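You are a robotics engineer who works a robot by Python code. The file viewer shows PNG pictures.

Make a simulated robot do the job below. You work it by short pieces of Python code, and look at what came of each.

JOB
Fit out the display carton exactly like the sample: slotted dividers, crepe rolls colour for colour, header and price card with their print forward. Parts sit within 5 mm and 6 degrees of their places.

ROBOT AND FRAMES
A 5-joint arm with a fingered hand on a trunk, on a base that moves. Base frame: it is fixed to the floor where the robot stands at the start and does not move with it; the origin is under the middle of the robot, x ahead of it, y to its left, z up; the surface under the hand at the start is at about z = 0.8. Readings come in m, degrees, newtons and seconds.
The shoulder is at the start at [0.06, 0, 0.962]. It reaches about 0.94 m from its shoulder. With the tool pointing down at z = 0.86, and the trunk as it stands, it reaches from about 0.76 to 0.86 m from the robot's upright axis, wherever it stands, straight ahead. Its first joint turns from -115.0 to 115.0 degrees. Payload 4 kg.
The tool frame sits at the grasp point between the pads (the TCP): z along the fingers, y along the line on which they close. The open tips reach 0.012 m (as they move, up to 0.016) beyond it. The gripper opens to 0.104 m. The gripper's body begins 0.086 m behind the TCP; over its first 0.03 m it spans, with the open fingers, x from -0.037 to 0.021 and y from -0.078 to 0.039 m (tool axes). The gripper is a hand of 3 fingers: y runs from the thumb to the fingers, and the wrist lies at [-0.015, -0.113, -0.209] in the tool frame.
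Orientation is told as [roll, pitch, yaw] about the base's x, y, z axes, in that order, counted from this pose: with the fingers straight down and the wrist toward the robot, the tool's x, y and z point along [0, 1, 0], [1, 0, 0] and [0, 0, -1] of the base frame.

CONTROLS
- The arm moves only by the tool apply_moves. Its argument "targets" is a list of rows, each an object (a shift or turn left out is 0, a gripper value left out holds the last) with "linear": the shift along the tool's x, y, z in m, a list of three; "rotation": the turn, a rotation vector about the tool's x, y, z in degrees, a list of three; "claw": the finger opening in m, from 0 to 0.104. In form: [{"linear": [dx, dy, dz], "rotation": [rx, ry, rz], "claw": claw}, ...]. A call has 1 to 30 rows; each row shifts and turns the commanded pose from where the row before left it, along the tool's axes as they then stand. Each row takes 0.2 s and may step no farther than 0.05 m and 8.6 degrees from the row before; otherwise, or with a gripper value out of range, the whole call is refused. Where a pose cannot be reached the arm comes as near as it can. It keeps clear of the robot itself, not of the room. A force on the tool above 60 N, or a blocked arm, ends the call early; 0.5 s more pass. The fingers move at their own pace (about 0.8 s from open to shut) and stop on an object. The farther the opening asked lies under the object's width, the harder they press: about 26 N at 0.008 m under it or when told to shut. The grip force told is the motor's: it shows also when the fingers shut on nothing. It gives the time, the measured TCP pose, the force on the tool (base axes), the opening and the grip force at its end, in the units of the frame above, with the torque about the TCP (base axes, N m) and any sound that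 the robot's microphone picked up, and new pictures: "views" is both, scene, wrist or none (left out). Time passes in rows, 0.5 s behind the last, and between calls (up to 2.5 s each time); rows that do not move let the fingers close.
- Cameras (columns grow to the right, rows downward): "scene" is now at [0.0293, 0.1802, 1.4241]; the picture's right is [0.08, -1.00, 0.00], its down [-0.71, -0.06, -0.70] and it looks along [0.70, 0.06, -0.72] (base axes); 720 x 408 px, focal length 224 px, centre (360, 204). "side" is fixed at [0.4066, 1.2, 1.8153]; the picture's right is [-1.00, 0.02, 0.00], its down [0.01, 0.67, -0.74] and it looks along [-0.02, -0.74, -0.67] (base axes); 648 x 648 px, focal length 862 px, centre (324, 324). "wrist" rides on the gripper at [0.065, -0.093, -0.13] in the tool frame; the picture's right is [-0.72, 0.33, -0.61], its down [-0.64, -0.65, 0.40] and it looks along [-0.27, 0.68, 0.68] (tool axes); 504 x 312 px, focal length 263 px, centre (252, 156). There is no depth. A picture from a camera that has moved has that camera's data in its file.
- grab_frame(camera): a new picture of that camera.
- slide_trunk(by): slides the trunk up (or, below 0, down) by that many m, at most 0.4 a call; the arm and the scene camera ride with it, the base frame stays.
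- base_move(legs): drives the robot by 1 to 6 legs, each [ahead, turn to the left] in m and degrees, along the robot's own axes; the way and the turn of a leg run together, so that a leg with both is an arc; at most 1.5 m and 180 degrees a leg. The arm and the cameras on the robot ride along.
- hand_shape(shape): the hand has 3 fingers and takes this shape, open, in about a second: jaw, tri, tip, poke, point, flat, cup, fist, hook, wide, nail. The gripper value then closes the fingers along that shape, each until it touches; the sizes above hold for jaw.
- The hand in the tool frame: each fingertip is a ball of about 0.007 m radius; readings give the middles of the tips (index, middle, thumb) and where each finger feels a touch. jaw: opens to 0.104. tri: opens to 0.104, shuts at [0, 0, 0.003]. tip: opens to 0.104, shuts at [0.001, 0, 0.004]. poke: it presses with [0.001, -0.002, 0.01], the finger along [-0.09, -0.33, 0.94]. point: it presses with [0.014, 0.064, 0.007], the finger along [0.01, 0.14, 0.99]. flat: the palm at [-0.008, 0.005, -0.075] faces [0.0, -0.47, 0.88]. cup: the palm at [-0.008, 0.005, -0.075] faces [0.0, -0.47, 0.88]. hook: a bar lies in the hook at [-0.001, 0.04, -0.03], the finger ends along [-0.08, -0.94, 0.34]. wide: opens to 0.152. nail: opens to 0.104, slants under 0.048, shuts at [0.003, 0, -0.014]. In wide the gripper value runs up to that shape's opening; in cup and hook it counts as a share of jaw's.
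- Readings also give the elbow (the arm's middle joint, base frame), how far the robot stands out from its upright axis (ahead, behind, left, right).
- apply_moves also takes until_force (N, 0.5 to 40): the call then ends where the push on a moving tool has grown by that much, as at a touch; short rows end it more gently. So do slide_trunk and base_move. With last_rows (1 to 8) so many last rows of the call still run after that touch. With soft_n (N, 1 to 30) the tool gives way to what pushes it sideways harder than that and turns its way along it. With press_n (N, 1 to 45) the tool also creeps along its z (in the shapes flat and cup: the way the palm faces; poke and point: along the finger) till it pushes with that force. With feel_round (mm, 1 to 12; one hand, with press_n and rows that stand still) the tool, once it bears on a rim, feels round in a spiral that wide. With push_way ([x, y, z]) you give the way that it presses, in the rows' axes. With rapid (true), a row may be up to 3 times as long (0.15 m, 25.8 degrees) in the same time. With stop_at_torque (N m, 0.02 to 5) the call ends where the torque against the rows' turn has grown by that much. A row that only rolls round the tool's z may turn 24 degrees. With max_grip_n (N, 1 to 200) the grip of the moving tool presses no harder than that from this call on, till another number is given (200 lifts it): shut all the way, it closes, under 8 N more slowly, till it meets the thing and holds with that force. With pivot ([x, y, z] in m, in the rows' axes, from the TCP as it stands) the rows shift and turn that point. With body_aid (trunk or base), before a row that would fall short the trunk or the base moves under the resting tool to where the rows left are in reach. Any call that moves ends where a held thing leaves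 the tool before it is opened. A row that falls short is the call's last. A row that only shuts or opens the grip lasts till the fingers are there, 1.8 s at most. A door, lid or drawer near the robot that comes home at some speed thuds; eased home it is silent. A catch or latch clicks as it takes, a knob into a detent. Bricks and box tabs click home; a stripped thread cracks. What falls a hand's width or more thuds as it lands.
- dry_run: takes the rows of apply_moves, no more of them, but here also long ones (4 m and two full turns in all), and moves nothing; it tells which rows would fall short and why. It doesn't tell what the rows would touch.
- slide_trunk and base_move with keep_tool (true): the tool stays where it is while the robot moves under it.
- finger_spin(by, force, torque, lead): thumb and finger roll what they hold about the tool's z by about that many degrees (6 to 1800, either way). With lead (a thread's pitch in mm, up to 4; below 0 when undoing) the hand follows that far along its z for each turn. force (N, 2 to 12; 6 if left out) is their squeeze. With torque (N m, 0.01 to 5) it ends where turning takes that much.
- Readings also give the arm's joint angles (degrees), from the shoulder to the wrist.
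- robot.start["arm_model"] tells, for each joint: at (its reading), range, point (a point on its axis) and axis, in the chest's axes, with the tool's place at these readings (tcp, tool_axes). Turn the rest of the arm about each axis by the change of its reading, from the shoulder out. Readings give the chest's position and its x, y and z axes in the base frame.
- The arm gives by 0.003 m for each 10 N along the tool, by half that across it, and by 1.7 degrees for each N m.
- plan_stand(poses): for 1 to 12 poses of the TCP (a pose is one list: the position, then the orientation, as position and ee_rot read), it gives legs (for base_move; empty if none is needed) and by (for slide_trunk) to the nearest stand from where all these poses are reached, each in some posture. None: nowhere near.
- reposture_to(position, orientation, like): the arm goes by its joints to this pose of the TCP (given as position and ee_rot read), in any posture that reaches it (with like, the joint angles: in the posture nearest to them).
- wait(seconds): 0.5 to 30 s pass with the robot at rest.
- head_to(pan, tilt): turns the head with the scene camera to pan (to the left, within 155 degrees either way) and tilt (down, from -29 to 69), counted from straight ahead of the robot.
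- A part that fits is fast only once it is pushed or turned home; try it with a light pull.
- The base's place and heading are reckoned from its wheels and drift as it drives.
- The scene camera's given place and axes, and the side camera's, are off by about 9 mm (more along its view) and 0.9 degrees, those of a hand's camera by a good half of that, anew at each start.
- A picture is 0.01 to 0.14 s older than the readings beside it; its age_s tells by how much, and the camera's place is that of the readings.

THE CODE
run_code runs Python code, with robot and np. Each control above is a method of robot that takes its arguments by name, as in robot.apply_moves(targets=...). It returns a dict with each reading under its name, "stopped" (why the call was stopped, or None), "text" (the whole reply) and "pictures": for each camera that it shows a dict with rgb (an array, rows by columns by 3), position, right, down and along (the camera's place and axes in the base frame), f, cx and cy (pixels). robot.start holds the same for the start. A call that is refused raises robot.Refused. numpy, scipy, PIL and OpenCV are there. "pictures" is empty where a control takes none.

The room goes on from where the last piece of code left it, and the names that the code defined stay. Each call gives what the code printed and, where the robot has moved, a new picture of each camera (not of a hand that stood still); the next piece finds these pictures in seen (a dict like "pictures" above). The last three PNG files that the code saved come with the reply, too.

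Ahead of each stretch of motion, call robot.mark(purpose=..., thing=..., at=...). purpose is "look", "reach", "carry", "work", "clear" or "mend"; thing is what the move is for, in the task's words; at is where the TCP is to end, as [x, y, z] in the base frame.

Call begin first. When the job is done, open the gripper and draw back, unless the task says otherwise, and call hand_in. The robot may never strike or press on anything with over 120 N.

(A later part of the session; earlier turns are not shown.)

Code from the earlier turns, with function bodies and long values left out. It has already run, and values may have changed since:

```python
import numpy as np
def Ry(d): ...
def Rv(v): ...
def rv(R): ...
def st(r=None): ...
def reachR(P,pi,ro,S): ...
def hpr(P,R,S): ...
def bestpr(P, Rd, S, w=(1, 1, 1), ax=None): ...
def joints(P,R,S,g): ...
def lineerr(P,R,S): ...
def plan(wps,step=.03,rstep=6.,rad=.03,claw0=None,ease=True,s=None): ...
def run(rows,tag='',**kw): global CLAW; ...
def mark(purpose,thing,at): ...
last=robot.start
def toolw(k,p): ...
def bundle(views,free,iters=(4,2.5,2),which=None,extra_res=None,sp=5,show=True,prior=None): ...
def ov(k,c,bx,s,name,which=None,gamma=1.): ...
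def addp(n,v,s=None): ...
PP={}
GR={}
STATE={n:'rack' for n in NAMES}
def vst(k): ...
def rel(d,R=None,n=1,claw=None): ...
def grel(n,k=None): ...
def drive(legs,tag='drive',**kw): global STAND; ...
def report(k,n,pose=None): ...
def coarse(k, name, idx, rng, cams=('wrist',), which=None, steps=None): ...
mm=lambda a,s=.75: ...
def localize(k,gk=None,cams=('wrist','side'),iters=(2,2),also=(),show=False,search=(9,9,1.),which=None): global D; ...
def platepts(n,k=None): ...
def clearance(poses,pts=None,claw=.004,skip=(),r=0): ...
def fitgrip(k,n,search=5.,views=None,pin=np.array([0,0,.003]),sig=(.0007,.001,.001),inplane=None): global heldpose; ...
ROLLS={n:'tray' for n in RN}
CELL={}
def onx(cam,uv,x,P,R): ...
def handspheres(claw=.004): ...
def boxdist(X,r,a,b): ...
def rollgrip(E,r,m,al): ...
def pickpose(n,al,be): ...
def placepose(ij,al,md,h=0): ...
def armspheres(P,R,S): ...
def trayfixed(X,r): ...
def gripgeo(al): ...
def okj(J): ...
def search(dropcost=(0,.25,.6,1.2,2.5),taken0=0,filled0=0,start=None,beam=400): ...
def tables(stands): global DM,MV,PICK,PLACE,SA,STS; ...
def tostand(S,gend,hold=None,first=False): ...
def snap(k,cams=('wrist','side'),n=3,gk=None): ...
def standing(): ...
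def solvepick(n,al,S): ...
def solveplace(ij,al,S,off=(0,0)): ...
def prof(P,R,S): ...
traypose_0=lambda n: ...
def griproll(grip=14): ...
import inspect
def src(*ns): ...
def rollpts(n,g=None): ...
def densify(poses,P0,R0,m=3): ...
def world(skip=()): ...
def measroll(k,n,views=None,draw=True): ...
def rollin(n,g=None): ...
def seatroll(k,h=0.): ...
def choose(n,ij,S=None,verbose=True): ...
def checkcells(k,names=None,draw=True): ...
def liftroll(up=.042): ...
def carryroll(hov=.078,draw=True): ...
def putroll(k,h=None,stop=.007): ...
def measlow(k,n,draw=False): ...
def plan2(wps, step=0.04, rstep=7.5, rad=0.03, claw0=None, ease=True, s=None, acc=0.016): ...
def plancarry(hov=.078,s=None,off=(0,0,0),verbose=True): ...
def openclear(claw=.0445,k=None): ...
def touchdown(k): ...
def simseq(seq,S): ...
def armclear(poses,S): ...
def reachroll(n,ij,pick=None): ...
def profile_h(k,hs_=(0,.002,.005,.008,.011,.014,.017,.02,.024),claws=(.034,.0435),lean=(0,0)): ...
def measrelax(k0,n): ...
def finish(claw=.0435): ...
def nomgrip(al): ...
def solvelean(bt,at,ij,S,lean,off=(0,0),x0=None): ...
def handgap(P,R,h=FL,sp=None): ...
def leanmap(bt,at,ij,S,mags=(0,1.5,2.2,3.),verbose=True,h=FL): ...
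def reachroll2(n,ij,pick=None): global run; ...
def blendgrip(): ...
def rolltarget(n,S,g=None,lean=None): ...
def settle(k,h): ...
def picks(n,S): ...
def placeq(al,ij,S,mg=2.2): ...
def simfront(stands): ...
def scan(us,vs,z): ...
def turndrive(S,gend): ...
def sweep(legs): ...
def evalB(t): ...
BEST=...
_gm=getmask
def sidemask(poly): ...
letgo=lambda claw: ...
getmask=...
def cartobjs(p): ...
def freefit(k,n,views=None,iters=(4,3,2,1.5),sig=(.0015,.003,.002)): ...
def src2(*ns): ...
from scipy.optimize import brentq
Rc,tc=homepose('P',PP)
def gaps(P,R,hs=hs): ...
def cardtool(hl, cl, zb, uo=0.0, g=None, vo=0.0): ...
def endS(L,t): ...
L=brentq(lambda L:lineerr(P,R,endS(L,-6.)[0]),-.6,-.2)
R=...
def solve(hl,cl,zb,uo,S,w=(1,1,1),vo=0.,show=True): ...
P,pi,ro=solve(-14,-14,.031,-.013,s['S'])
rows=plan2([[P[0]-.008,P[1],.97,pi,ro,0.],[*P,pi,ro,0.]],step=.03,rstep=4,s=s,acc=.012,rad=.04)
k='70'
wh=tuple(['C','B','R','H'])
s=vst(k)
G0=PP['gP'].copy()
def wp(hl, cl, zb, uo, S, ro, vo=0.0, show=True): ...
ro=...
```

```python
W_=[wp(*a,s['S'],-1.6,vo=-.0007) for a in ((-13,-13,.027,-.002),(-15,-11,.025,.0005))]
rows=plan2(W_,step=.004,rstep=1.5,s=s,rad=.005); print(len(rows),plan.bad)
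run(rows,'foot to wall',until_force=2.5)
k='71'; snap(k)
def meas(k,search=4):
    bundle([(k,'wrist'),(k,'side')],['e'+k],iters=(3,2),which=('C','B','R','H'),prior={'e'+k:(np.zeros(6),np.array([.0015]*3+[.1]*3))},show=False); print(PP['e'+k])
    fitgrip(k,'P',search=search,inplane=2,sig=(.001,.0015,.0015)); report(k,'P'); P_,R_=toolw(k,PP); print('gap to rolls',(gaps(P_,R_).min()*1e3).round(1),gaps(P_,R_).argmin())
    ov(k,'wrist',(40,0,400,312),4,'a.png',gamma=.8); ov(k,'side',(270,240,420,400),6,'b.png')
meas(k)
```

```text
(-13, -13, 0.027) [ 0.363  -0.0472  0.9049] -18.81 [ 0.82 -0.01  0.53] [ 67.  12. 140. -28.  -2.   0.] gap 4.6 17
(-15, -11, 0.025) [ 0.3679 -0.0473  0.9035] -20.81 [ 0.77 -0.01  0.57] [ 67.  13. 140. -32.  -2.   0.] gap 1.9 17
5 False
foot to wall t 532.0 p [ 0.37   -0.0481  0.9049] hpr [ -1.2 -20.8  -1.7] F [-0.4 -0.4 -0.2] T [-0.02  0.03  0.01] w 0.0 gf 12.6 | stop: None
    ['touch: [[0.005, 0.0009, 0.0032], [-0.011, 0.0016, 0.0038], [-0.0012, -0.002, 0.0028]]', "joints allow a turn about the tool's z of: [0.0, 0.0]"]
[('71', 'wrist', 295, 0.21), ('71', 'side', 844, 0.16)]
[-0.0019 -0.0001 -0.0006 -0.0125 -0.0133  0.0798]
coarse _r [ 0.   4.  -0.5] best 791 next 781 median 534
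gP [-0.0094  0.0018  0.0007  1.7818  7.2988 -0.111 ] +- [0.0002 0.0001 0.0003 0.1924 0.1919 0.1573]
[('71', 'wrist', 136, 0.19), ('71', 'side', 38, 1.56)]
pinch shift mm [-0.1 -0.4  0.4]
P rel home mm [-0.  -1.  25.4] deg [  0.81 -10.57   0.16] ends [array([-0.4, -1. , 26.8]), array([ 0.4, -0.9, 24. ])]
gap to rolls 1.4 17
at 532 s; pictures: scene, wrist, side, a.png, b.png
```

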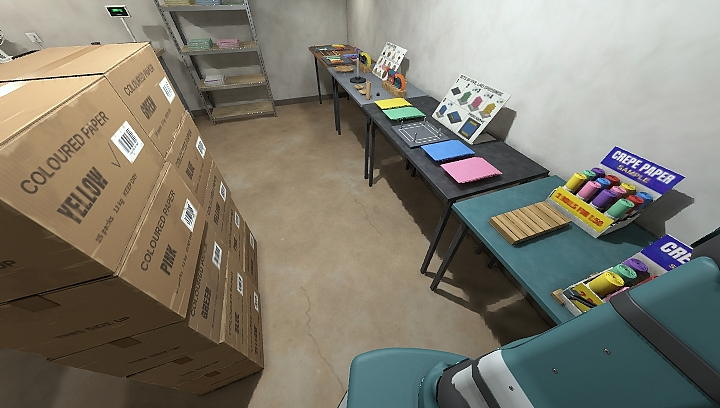

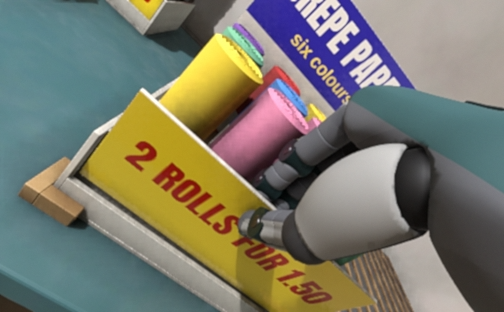

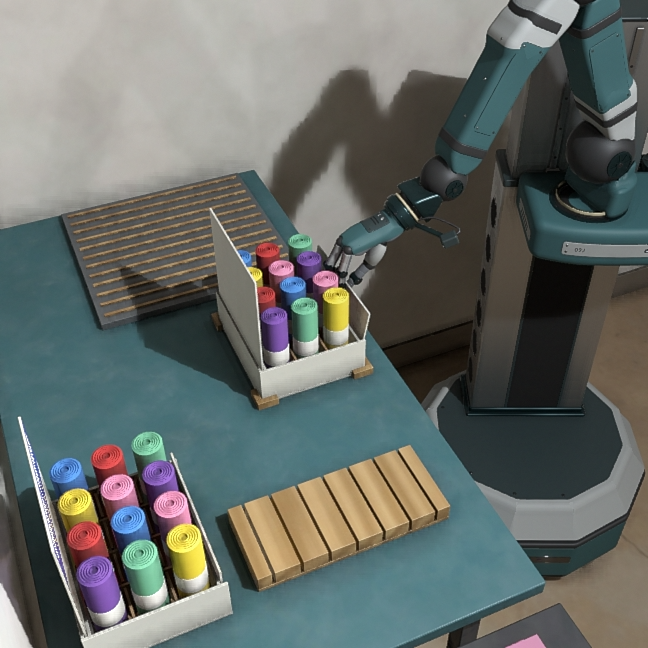

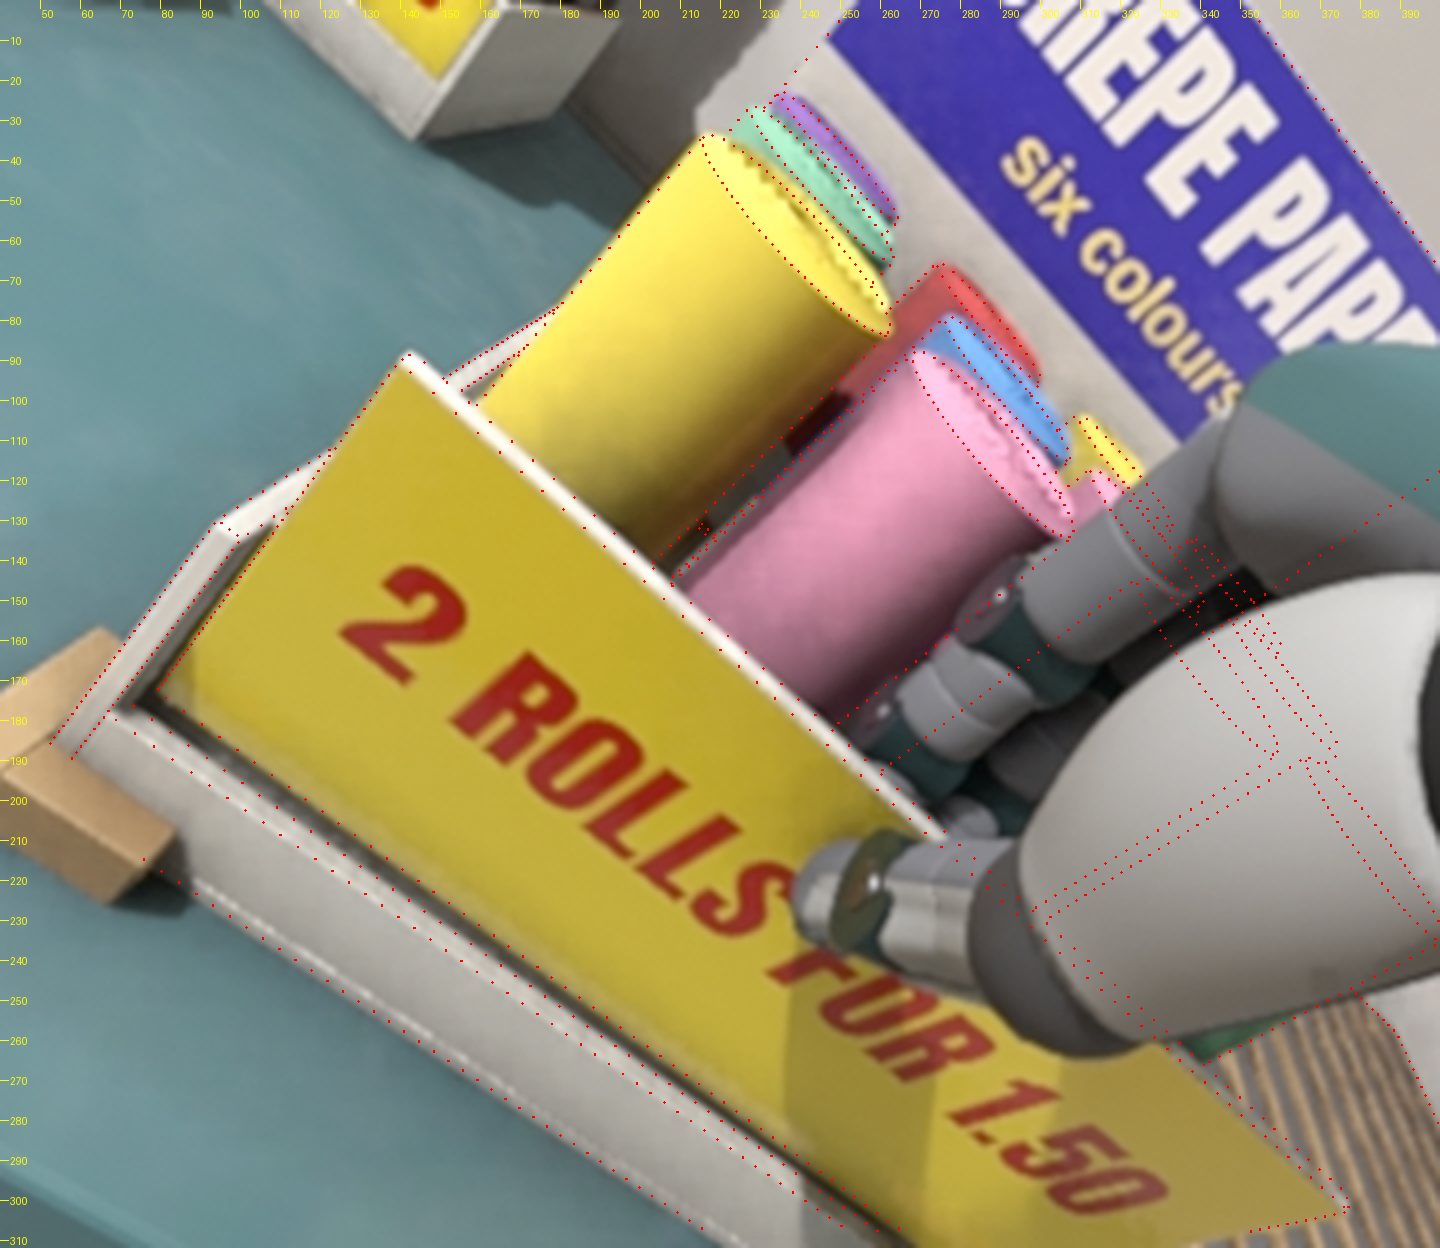

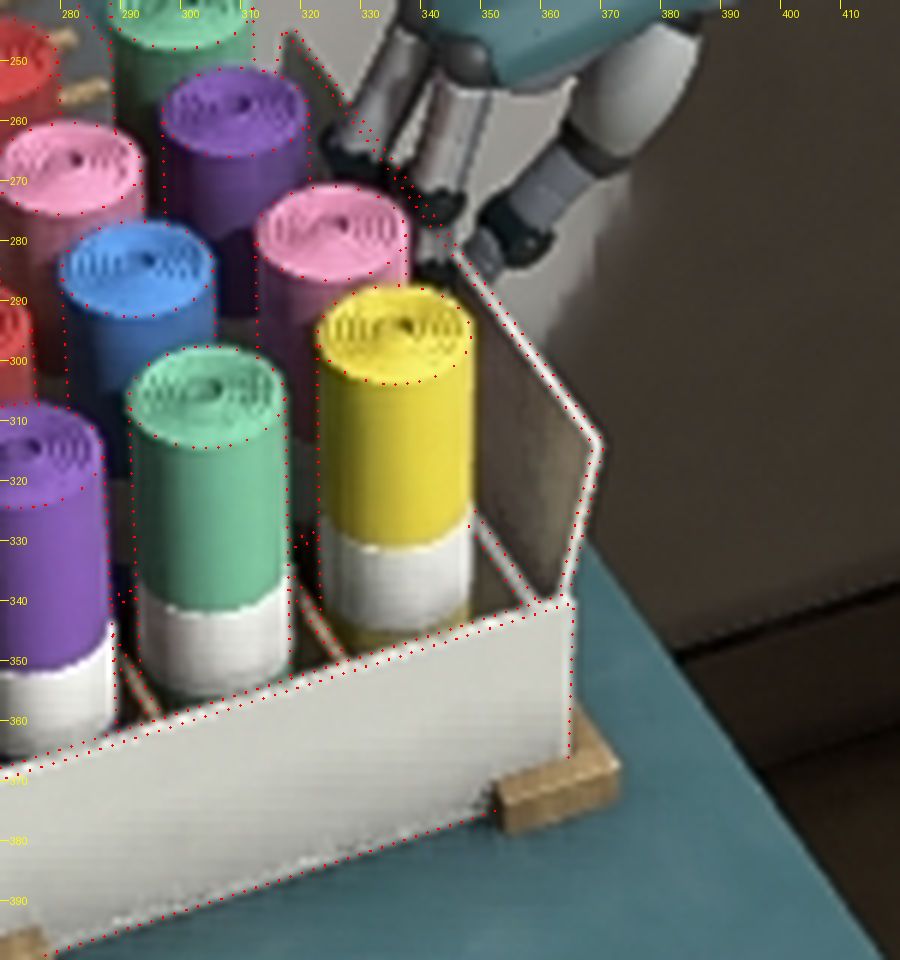

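```python
s=vst(k)
W_=[wp(*a,s['S'],-1.6,vo=.0) for a in ((-19,-7.5,.021,.0005),(-22,-5.5,.013,.0005))]
rows=plan2(W_,step=.003,rstep=1.5,s=s,rad=.005); print(len(rows),plan.bad)
run(rows,'into pocket',until_force=3)
k='72'; snap(k)
r_=PP['gP'][3:]+[0,11,0]; q=GR['P'][0].T@(np.array([0,0,.003])-GR['P'][1]); PP['gP']=np.r_[q-Rv(r_)@q,r_]
meas(k,search=6)
```

```text
(-19, -7.5, 0.021) [ 0.372  -0.0466  0.9003] -24.8 [ 0.67 -0.    0.76] [ 66.  16. 142. -39.  -2.   0.] gap 1.6 17
(-22, -5.5, 0.013) [ 0.3744 -0.0466  0.8926] -27.8 [ 0.59 -0.    0.79] [ 66.  19. 143. -46.  -2.   0.] gap 1.5 17
6 False
into pocket t 533.6 p [ 0.3743 -0.0464  0.8932] hpr [ -0.9 -27.6  -1.3] F [-1.4  0.3  0.4] T [ 0.03  0.09 -0.02] w 0.0 gf 13.1 | stop: None
    ['touch: [[0.0053, 0.0026, 0.0033], [-0.0107, 0.0021, 0.0028], [-0.0014, -0.0023, 0.0043]]', "joints allow a turn about the tool's z of: [0.0, 0.0]"]
[('72', 'wrist', 270, 0.23), ('72', 'side', 840, 0.16)]
[ 0.0001 -0.0009  0.0006 -0.0199 -0.0581  0.0223]
coarse _r [-0.5  2.  -0.5] best 681 next 681 median 477
gP [-0.0235  0.0017  0.0039  1.6052 18.9023 -0.1306] +- [0.0014 0.0002 0.0005 0.1829 1.0344 0.141 ]
[('72', 'wrist', 73, 0.09), ('72', 'side', 25, 0.08)]
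pinch shift mm [ 0.2 -0.4  0.3]
P rel home mm [ 1.5  0.8 13.7] deg [ 0.81 -5.85 -0.03] ends [array([ 1.5,  0.8, 15.2]), array([ 1.5,  0.8, 12.3])]
gap to rolls 1.2 17
at 534 s; pictures: scene, wrist, side, a.png, b.png
```

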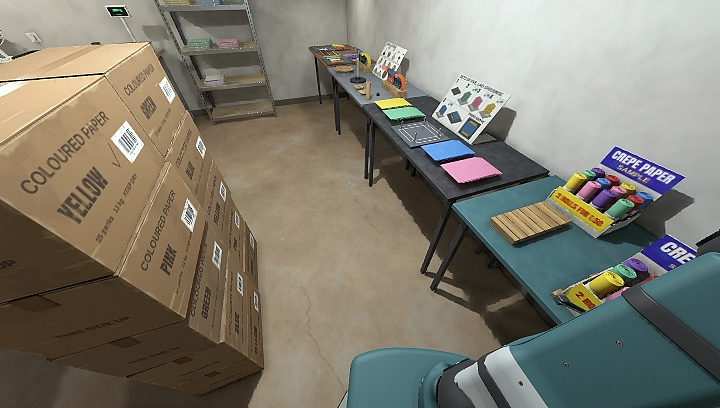

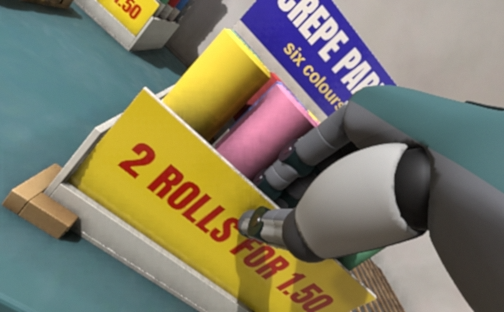

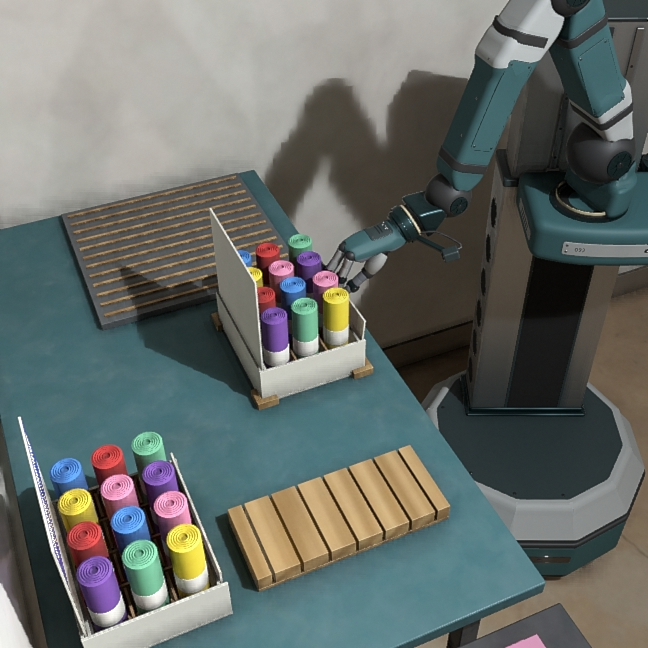

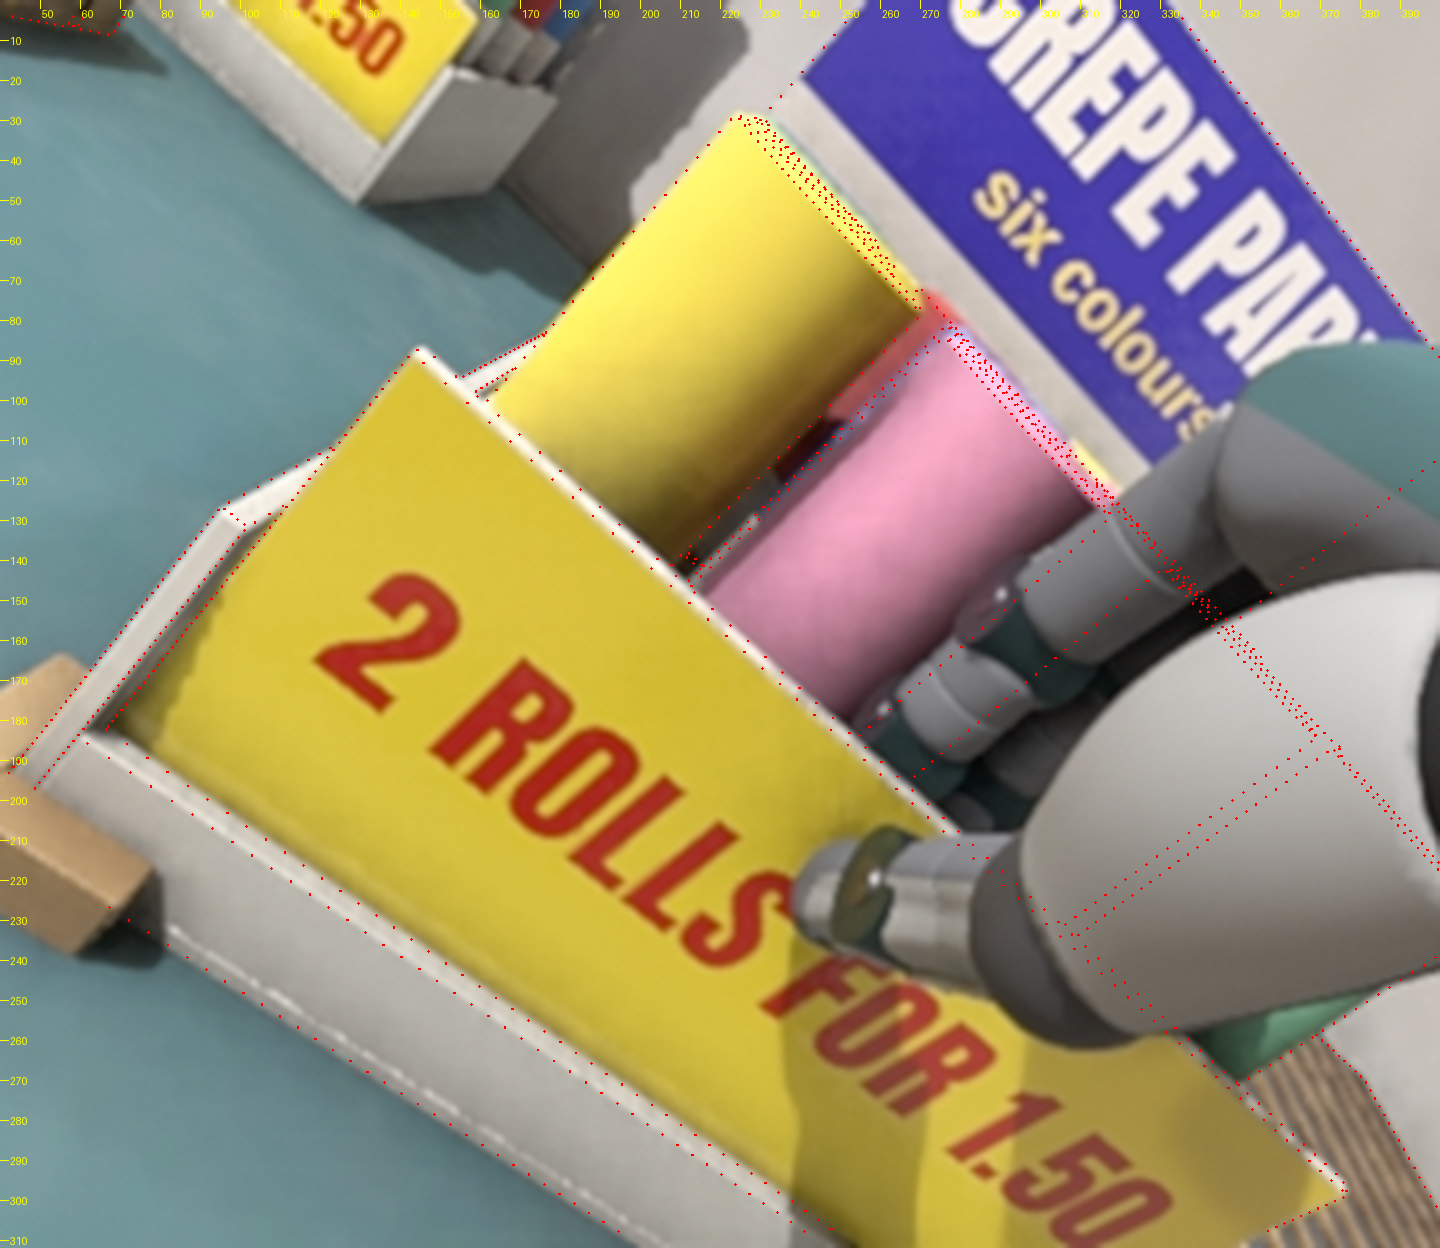

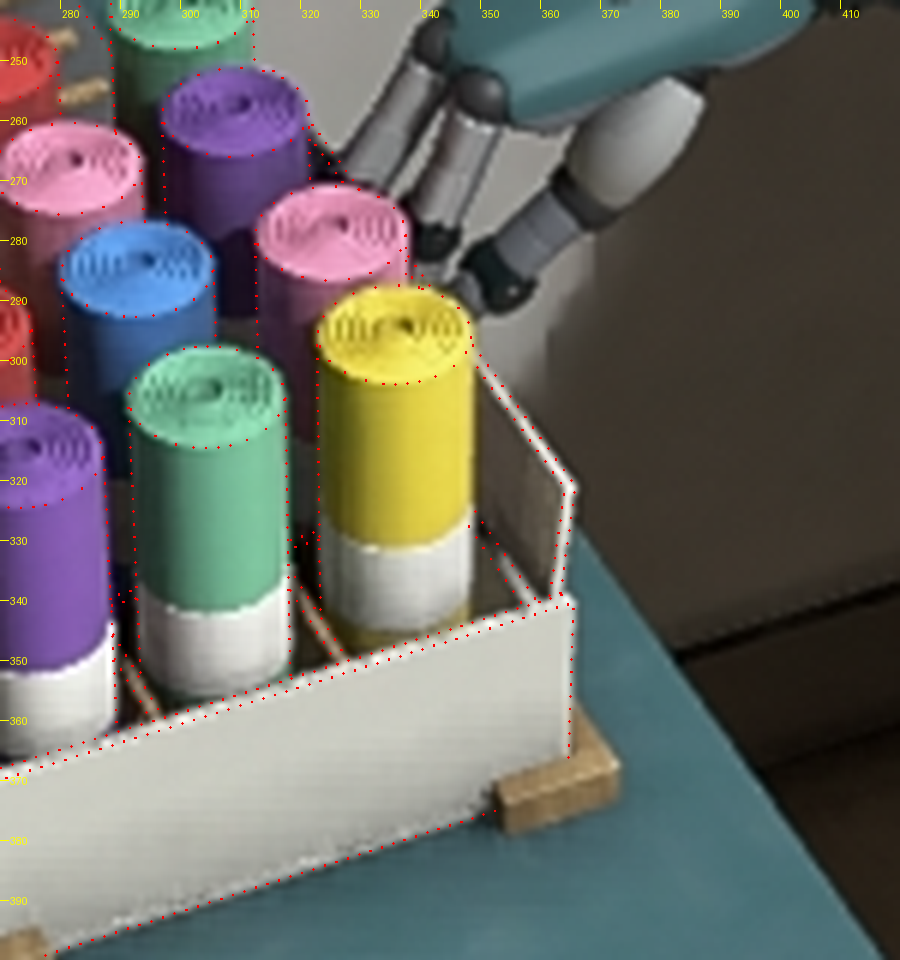

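```python
s=vst(k)
W_=[wp(*a,s['S'],-1.6,vo=-.0003) for a in ((-24,-4.2,.007,.0005),(-24.7,-3.3,.0005,.0005))]
rows=plan2(W_,step=.003,rstep=1.5,s=s,rad=.005); print(len(rows),plan.bad)
run(rows,'seat card',until_force=3)
k='73'; snap(k)
r_=PP['gP'][3:]+[0,5,0]; PP['gP']=np.r_[q-Rv(r_)@q,r_]
meas(k,search=4)
```

```text
(-24, -4.2, 0.007) [ 0.3759 -0.0469  0.8867] -29.81 [ 0.53 -0.    0.67] [ 67.  21. 143. -51.  -2.   0.] gap 1.3 17
(-24.7, -3.3, 0.0005) [ 0.377  -0.0469  0.8803] -30.51 [ 0.51 -0.    0.68] [ 67.  23. 143. -53.  -2.   0.] gap 0.9 2
5 False
seat card t 535.0 p [ 0.3773 -0.0454  0.8812] hpr [ -0.7 -30.4  -1.5] F [-0.8 -0.3  1. ] T [0.   0.11 0.03] w 0.0 gf 13.1 | stop: None
    ['touch: [[0.0047, 0.0028, 0.001], [-0.0114, 0.0037, 0.0017], [-0.001, -0.0021, 0.0043]]', "joints allow a turn about the tool's z of: [0.0, 0.0]"]
[('73', 'wrist', 196, 0.14), ('73', 'side', 836, 0.15)]
[-0.001  -0.0007  0.0008  0.0456  0.0073 -0.0336]
coarse _r [-1.   3.5 -0.5] best 610 next 609 median 497
gP [-0.0288  0.0011  0.0063  1.487  22.9727  0.4247] +- [0.0021 0.0003 0.0009 0.2093 1.6067 0.1798]
[('73', 'wrist', 65, 0.11), ('73', 'side', 24, 0.8)]
pinch shift mm [-0.3 -0.7  0.9]
P rel home mm [0.9 0.1 1.9] deg [ 0.41 -4.56  0.58] ends [array([-0.2,  0.1,  2.6]), array([1.9, 0.1, 1.2])]
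gap to rolls 1.5 2
at 535 s; pictures: scene, wrist, side, a.png, b.png
```

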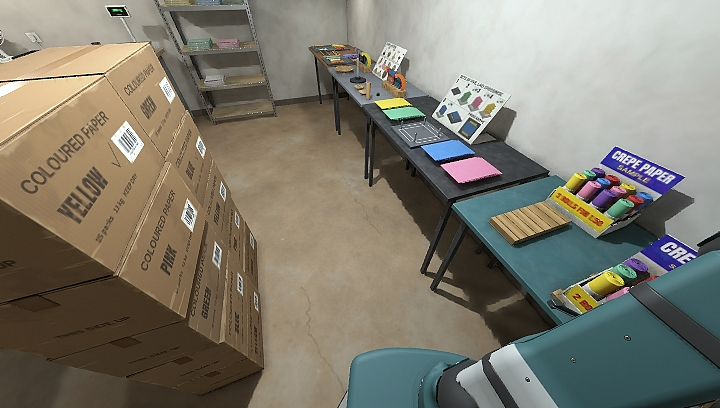

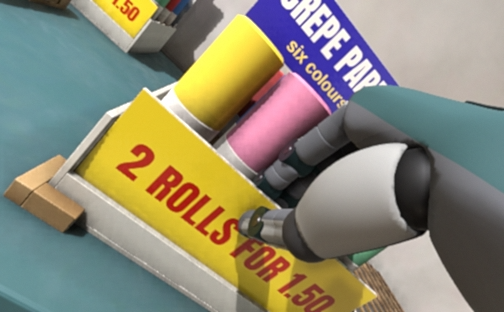

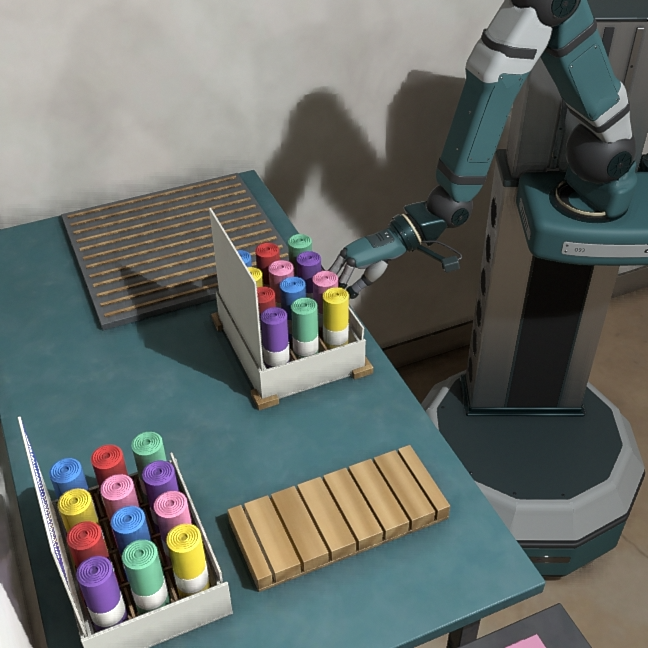

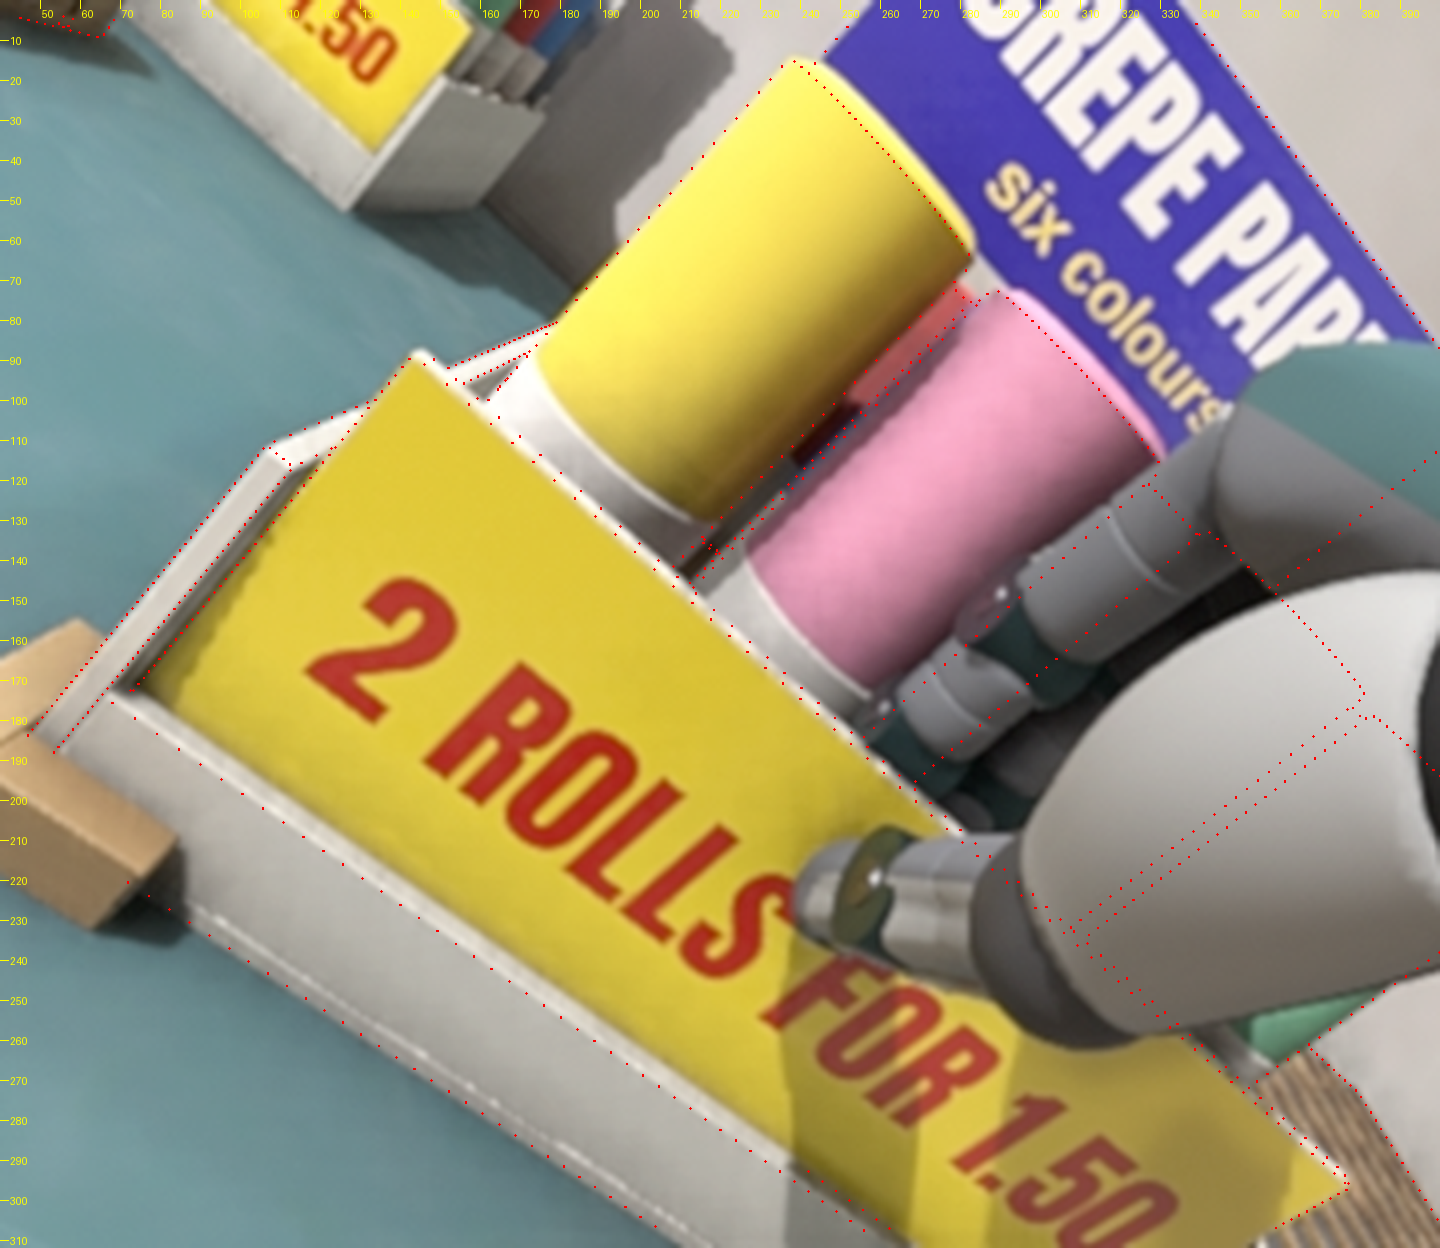

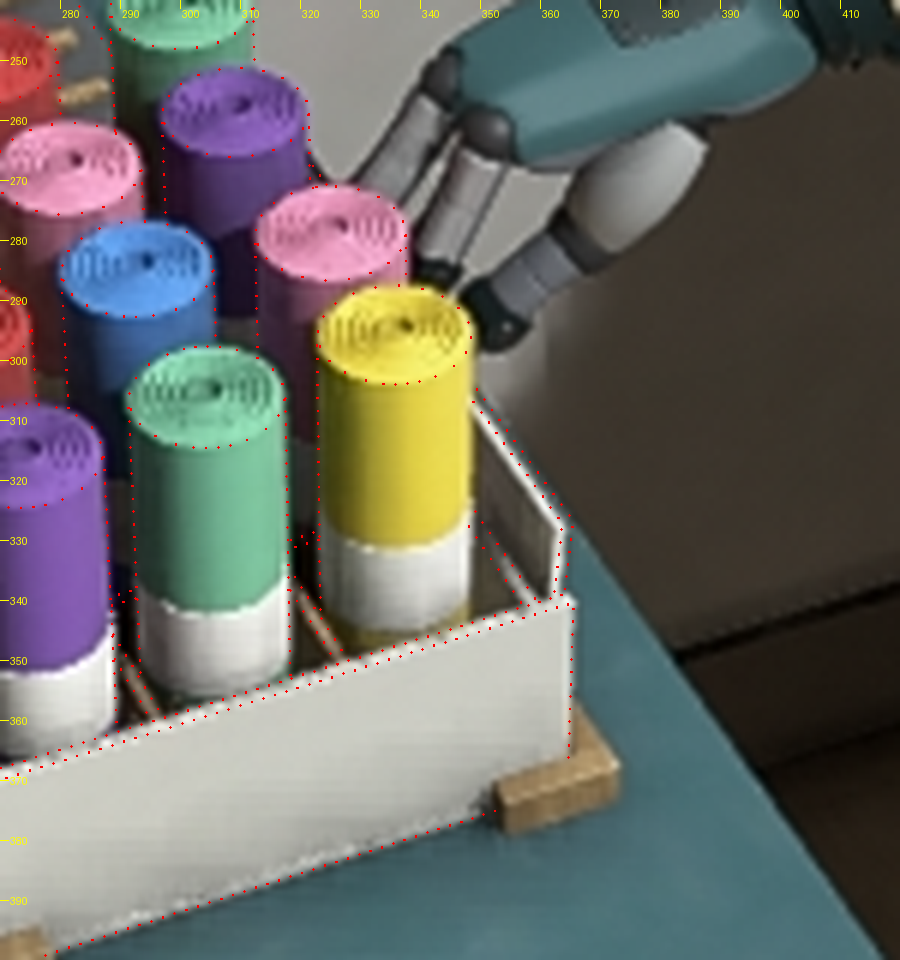

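```python
print(last['fingertips'])
s=vst(k); h_,pi,ro=hpr(s['p'],s['R'],s['S']); p0=s['p']
mark('clear','price card',p0+[-.05,0,.11])
CLAW=.0075
rows=rel([-.0008,0,0],s['R'],1,claw=.0075)+[dict(claw=.0075)]
s2=dict(s,p=p0+[-.0008,0,0])
rows+=plan2([[p0[0]-.0008,p0[1],p0[2]+.034,pi,ro,.0075],[p0[0]-.03,p0[1],p0[2]+.06,pi+4,ro,.0075],[p0[0]-.05,p0[1],p0[2]+.11,pi+12,ro,.0075]],step=.02,rstep=4,s=s2,rad=.012,acc=.006); print(len(rows),plan.bad)
print([round(gaps(P_,R_,handspheres(.0075)).min()*1e3,1) for P_,R_ in plan.poses],[ (P_-p0).round(3) for P_,R_ in plan.poses])
run(rows,'release card')
STATE['P']='home'; addp('hP',np.zeros(6),[.0015,.002,.003,.5,3,.7])
k='74'; snap(k)
bundle([(k,'wrist'),(k,'side')],['e'+k],iters=(3,2),which=('C','B','R','H'),prior={'e'+k:(np.zeros(6),np.array([.0015]*3+[.1]*3))},show=False)
coarse(k,'hP',(1,2,4),(mm(2),mm(3),np.arange(-4,2.01,.5)),cams=('wrist','side'),which='P')
bundle([(k,'wrist'),(k,'side')],['hP'],iters=(2,2,1.5),which='P'); print(PP['hP'])
ov(k,'wrist',(0,0,504,312),3,'a.png',gamma=.8); ov(k,'side',(270,240,420,400),6,'b.png')
```

```text
[[0.0041, 0.0053, 0.0042], [-0.0108, 0.007, 0.005], [-0.0009, -0.007, 0.0036]]
12 False
[np.float64(1.1), np.float64(1.1), np.float64(3.0), np.float64(9.1), np.float64(19.3), np.float64(29.2), np.float64(39.0), np.float64(48.6), np.float64(56.4), np.float64(61.0)] [array([-0.001,  0.   ,  0.008]), array([-0.001,  0.   ,  0.022]), array([-0.003, -0.   ,  0.033]), array([-0.01 ,  0.   ,  0.042]), array([-0.021,  0.   ,  0.052]), array([-0.031,  0.   ,  0.065]), array([-0.038,  0.   ,  0.081]), array([-0.044,  0.   ,  0.095]), array([-0.048,  0.   ,  0.105]), array([-0.05,  0.  ,  0.11])]
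release card t 538.5 p [ 0.3269 -0.0458  0.9896] hpr [ -1.  -18.8  -1.4] F [ 0.2  0.2 -1.1] T [-0.   -0.01  0.  ] w 0.007 gf 0.1 | stop: None
    ["joints allow a turn about the tool's z of: [0.0, 0.0]"]
[('74', 'wrist', 473, 0.26), ('74', 'side', 861, 0.15)]
coarse hP [ 0.0018  0.0015 -4.    ] best 936 next 911 median 686
hP [-0.0009  0.002   0.003   0.0017 -4.0822  0.0761] +- [0.0009 0.0003 0.0004 0.2458 0.7121 0.2061]
[('74', 'wrist', 87, 0.08), ('74', 'side', 15, 0.18)]
[-0.0009  0.002   0.003   0.0017 -4.0822  0.0761]
at 539 s; pictures: scene, wrist, side, a.png, b.png
```

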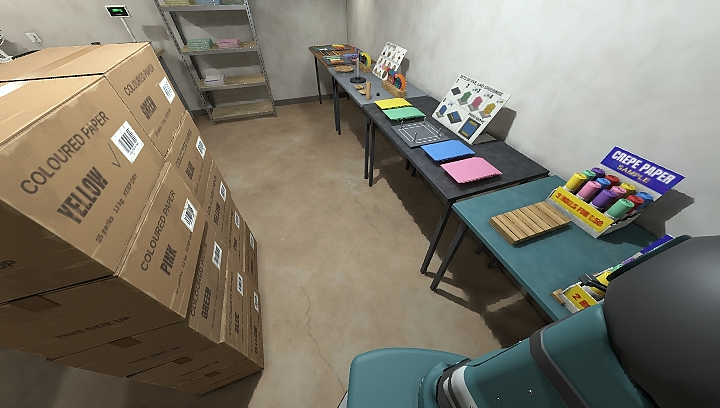

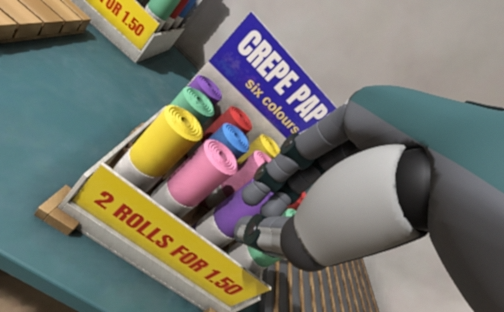

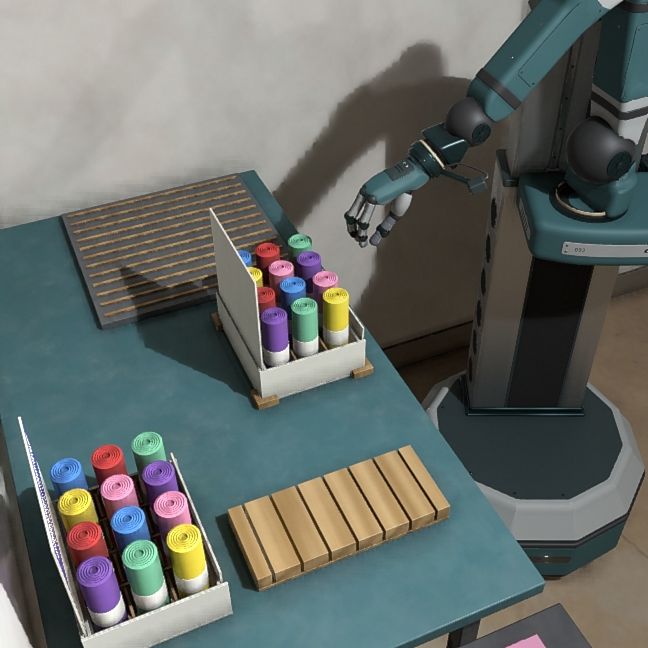

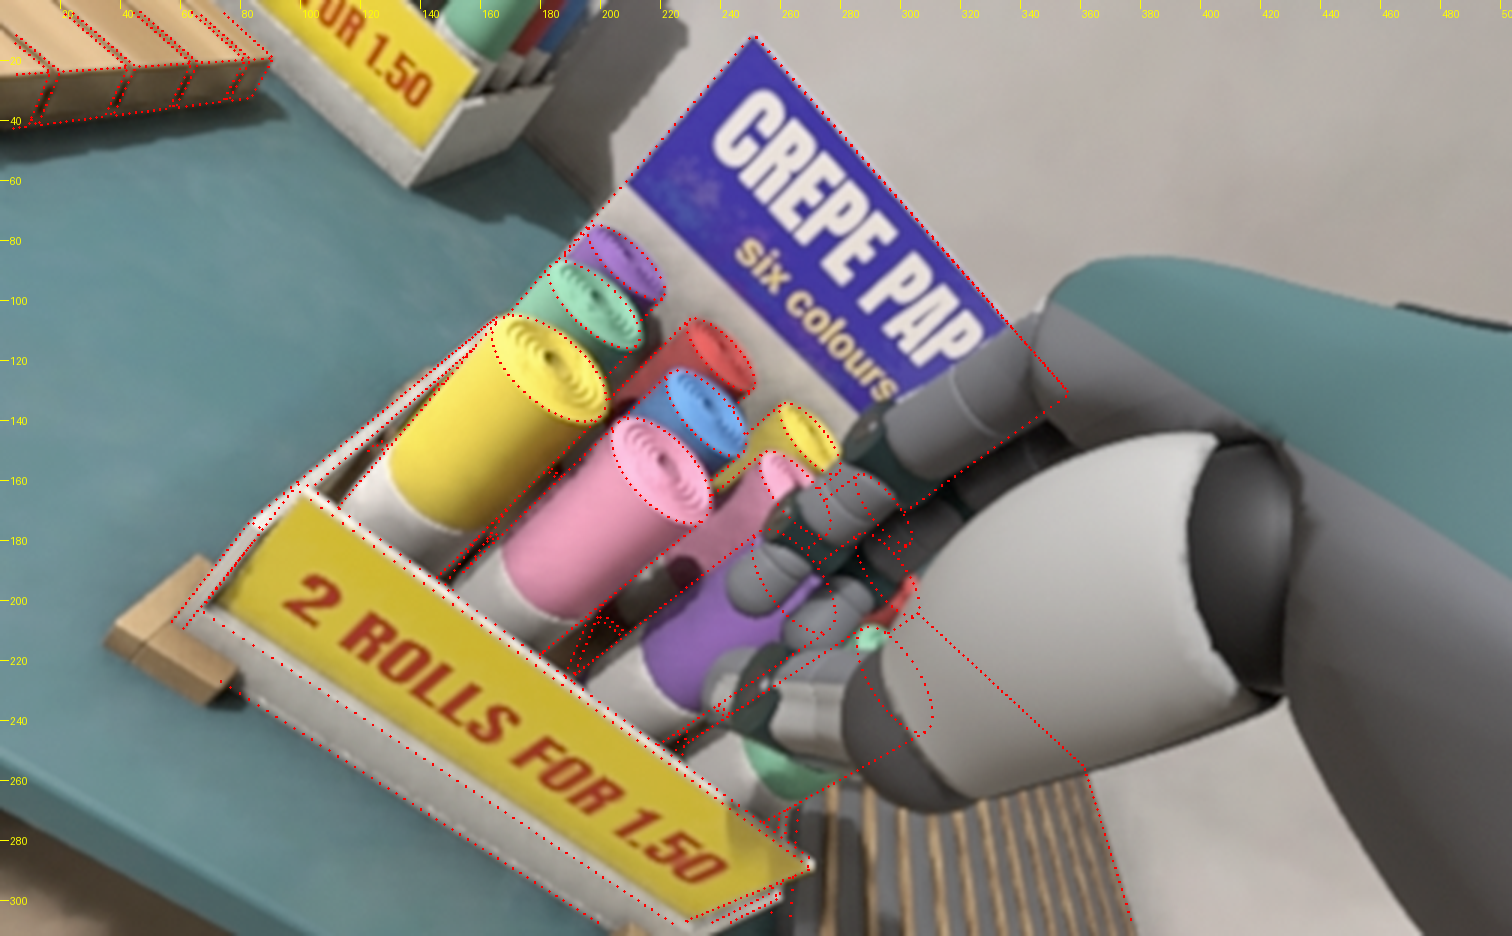

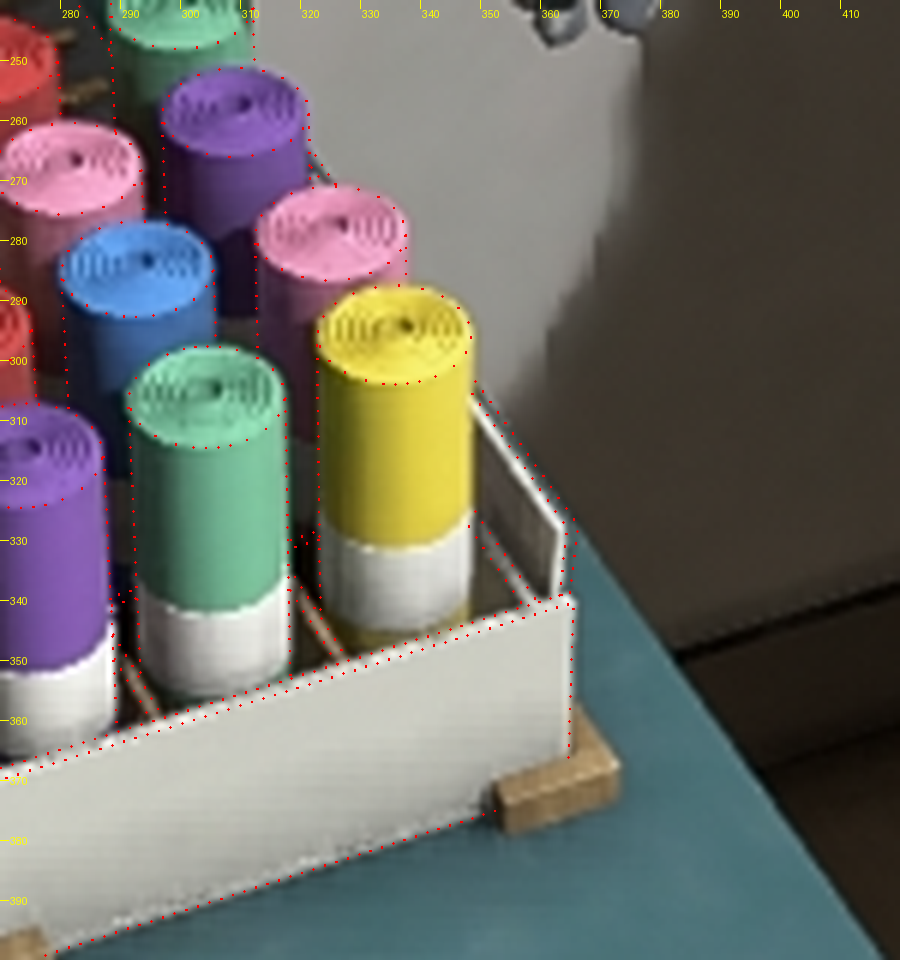

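```python
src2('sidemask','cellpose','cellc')
print(getmask is _gm)
k='75'; snap(k,n=6); PP['e75']=PP['e74'].copy()
def nomask(*a,**kw):
    m=_gm(*a,**kw)
    return m
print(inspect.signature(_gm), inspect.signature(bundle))
m=_gm(k,'side') if len(inspect.signature(_gm).parameters)==2 else None
print(None if m is None else (m.shape,m.dtype,m.mean()))
print(BEST)
```

```text
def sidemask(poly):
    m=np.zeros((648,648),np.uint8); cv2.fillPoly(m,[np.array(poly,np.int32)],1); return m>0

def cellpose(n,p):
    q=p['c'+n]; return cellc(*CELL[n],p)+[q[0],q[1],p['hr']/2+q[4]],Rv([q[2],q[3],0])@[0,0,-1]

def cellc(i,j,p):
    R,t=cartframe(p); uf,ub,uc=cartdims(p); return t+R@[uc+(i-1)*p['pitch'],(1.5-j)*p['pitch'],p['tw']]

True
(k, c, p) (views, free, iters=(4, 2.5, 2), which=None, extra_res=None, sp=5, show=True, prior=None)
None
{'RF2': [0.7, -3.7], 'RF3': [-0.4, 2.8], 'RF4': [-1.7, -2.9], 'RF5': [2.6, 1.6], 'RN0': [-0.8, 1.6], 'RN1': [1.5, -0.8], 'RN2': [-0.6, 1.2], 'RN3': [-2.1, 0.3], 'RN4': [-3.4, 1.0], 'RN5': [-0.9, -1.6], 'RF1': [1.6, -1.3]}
at 539 s; pictures: none, as the robot has not moved
```

```python
SM=sidemask([(335,140),(335,255),(420,255),(648,300),(648,0),(400,0)])
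m0=_gm(k,'side',PP); print(m0.shape,m0.dtype,m0.mean(),m0[230,380],m0[600,100])
def gm2(k_,c,p):
    if c=='side': return SM if m0[230,380] else ~SM
    return _gm(k_,c,p)
getmask=gm2
try:
    old={n:PP['c'+n].copy() for n in ROLLS}
    bundle([(k,'side')],['c'+n for n in ROLLS],iters=(2,1.5,1.5),which=('R',),sp=2,show=False)
    for n in sorted(ROLLS,key=lambda n:CELL[n]): print(n,CELL[n],(PP['c'+n][[0,1,4]]*1e3).round(1),PP['c'+n][2:4].round(2),'was',(old[n][:2]*1e3).round(1))
    PP['hP']=np.array([.0005,0,.0005,0,-3,0.])
    bundle([(k,'side'),(k,'wrist')],['hP'],iters=(2,1.5,1.5),which='P',sp=2); print(PP['hP'])
finally: getmask=_gm
ov(k,'wrist',(40,130,300,312),5,'a.png',gamma=.8,which='P'); ov(k,'side',(310,250,390,360),10,'b.png',which='P')
```

```text
(648, 648) bool 0.08669838820301783 True False
[('75', 'side', 377, 0.17)]
RF2 (0, 0) [ 0.5 -3.6  0.4] [-0.02 -0.04] was [ 0.7 -3.7]
RF0 (0, 1) [-1.7  4.4  0.4] [-0.03  0.01] was [-1.   4.3]
RF1 (0, 2) [ 1.6 -1.3  0.4] [0.01 0.01] was [ 1.6 -1.3]
RN4 (0, 3) [-3.1  1.   0.4] [-0.  0.] was [-3.4  1. ]
RN1 (1, 0) [ 1.2 -1.1  0.4] [-0.03 -0.02] was [ 1.5 -0.8]
RF4 (1, 1) [-1.7 -2.8  0.4] [0.   0.01] was [-1.7 -2.9]
RF3 (1, 2) [-0.6  2.6  0.4] [-0.05  0.01] was [-0.4  2.8]
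RF5 (1, 3) [2.5 1.9 0.4] [-0. -0.] was [2.6 1.6]
RN2 (2, 0) [-0.6  1.4  0.4] [-0.  0.] was [-0.6  1.2]
RN3 (2, 1) [-2.2  0.2  0.4] [-0.01 -0.  ] was [-2.1  0.3]
RN5 (2, 2) [-0.9 -2.2  0.4] [-0.   -0.01] was [-0.9 -1.6]
RN0 (2, 3) [-0.6  1.   0.4] [-0.01 -0.01] was [-0.8  1.6]
hP [ 0.0006 -0.0002  0.0009  0.0661 -3.7431  0.1056] +- [0.0008 0.0002 0.0003 0.187  0.6186 0.1479]
[('75', 'side', 36, 0.06), ('75', 'wrist', 133, 0.09)]
[ 0.0006 -0.0002  0.0009  0.0661 -3.7431  0.1056]
at 539 s; pictures: a.png, b.png
```

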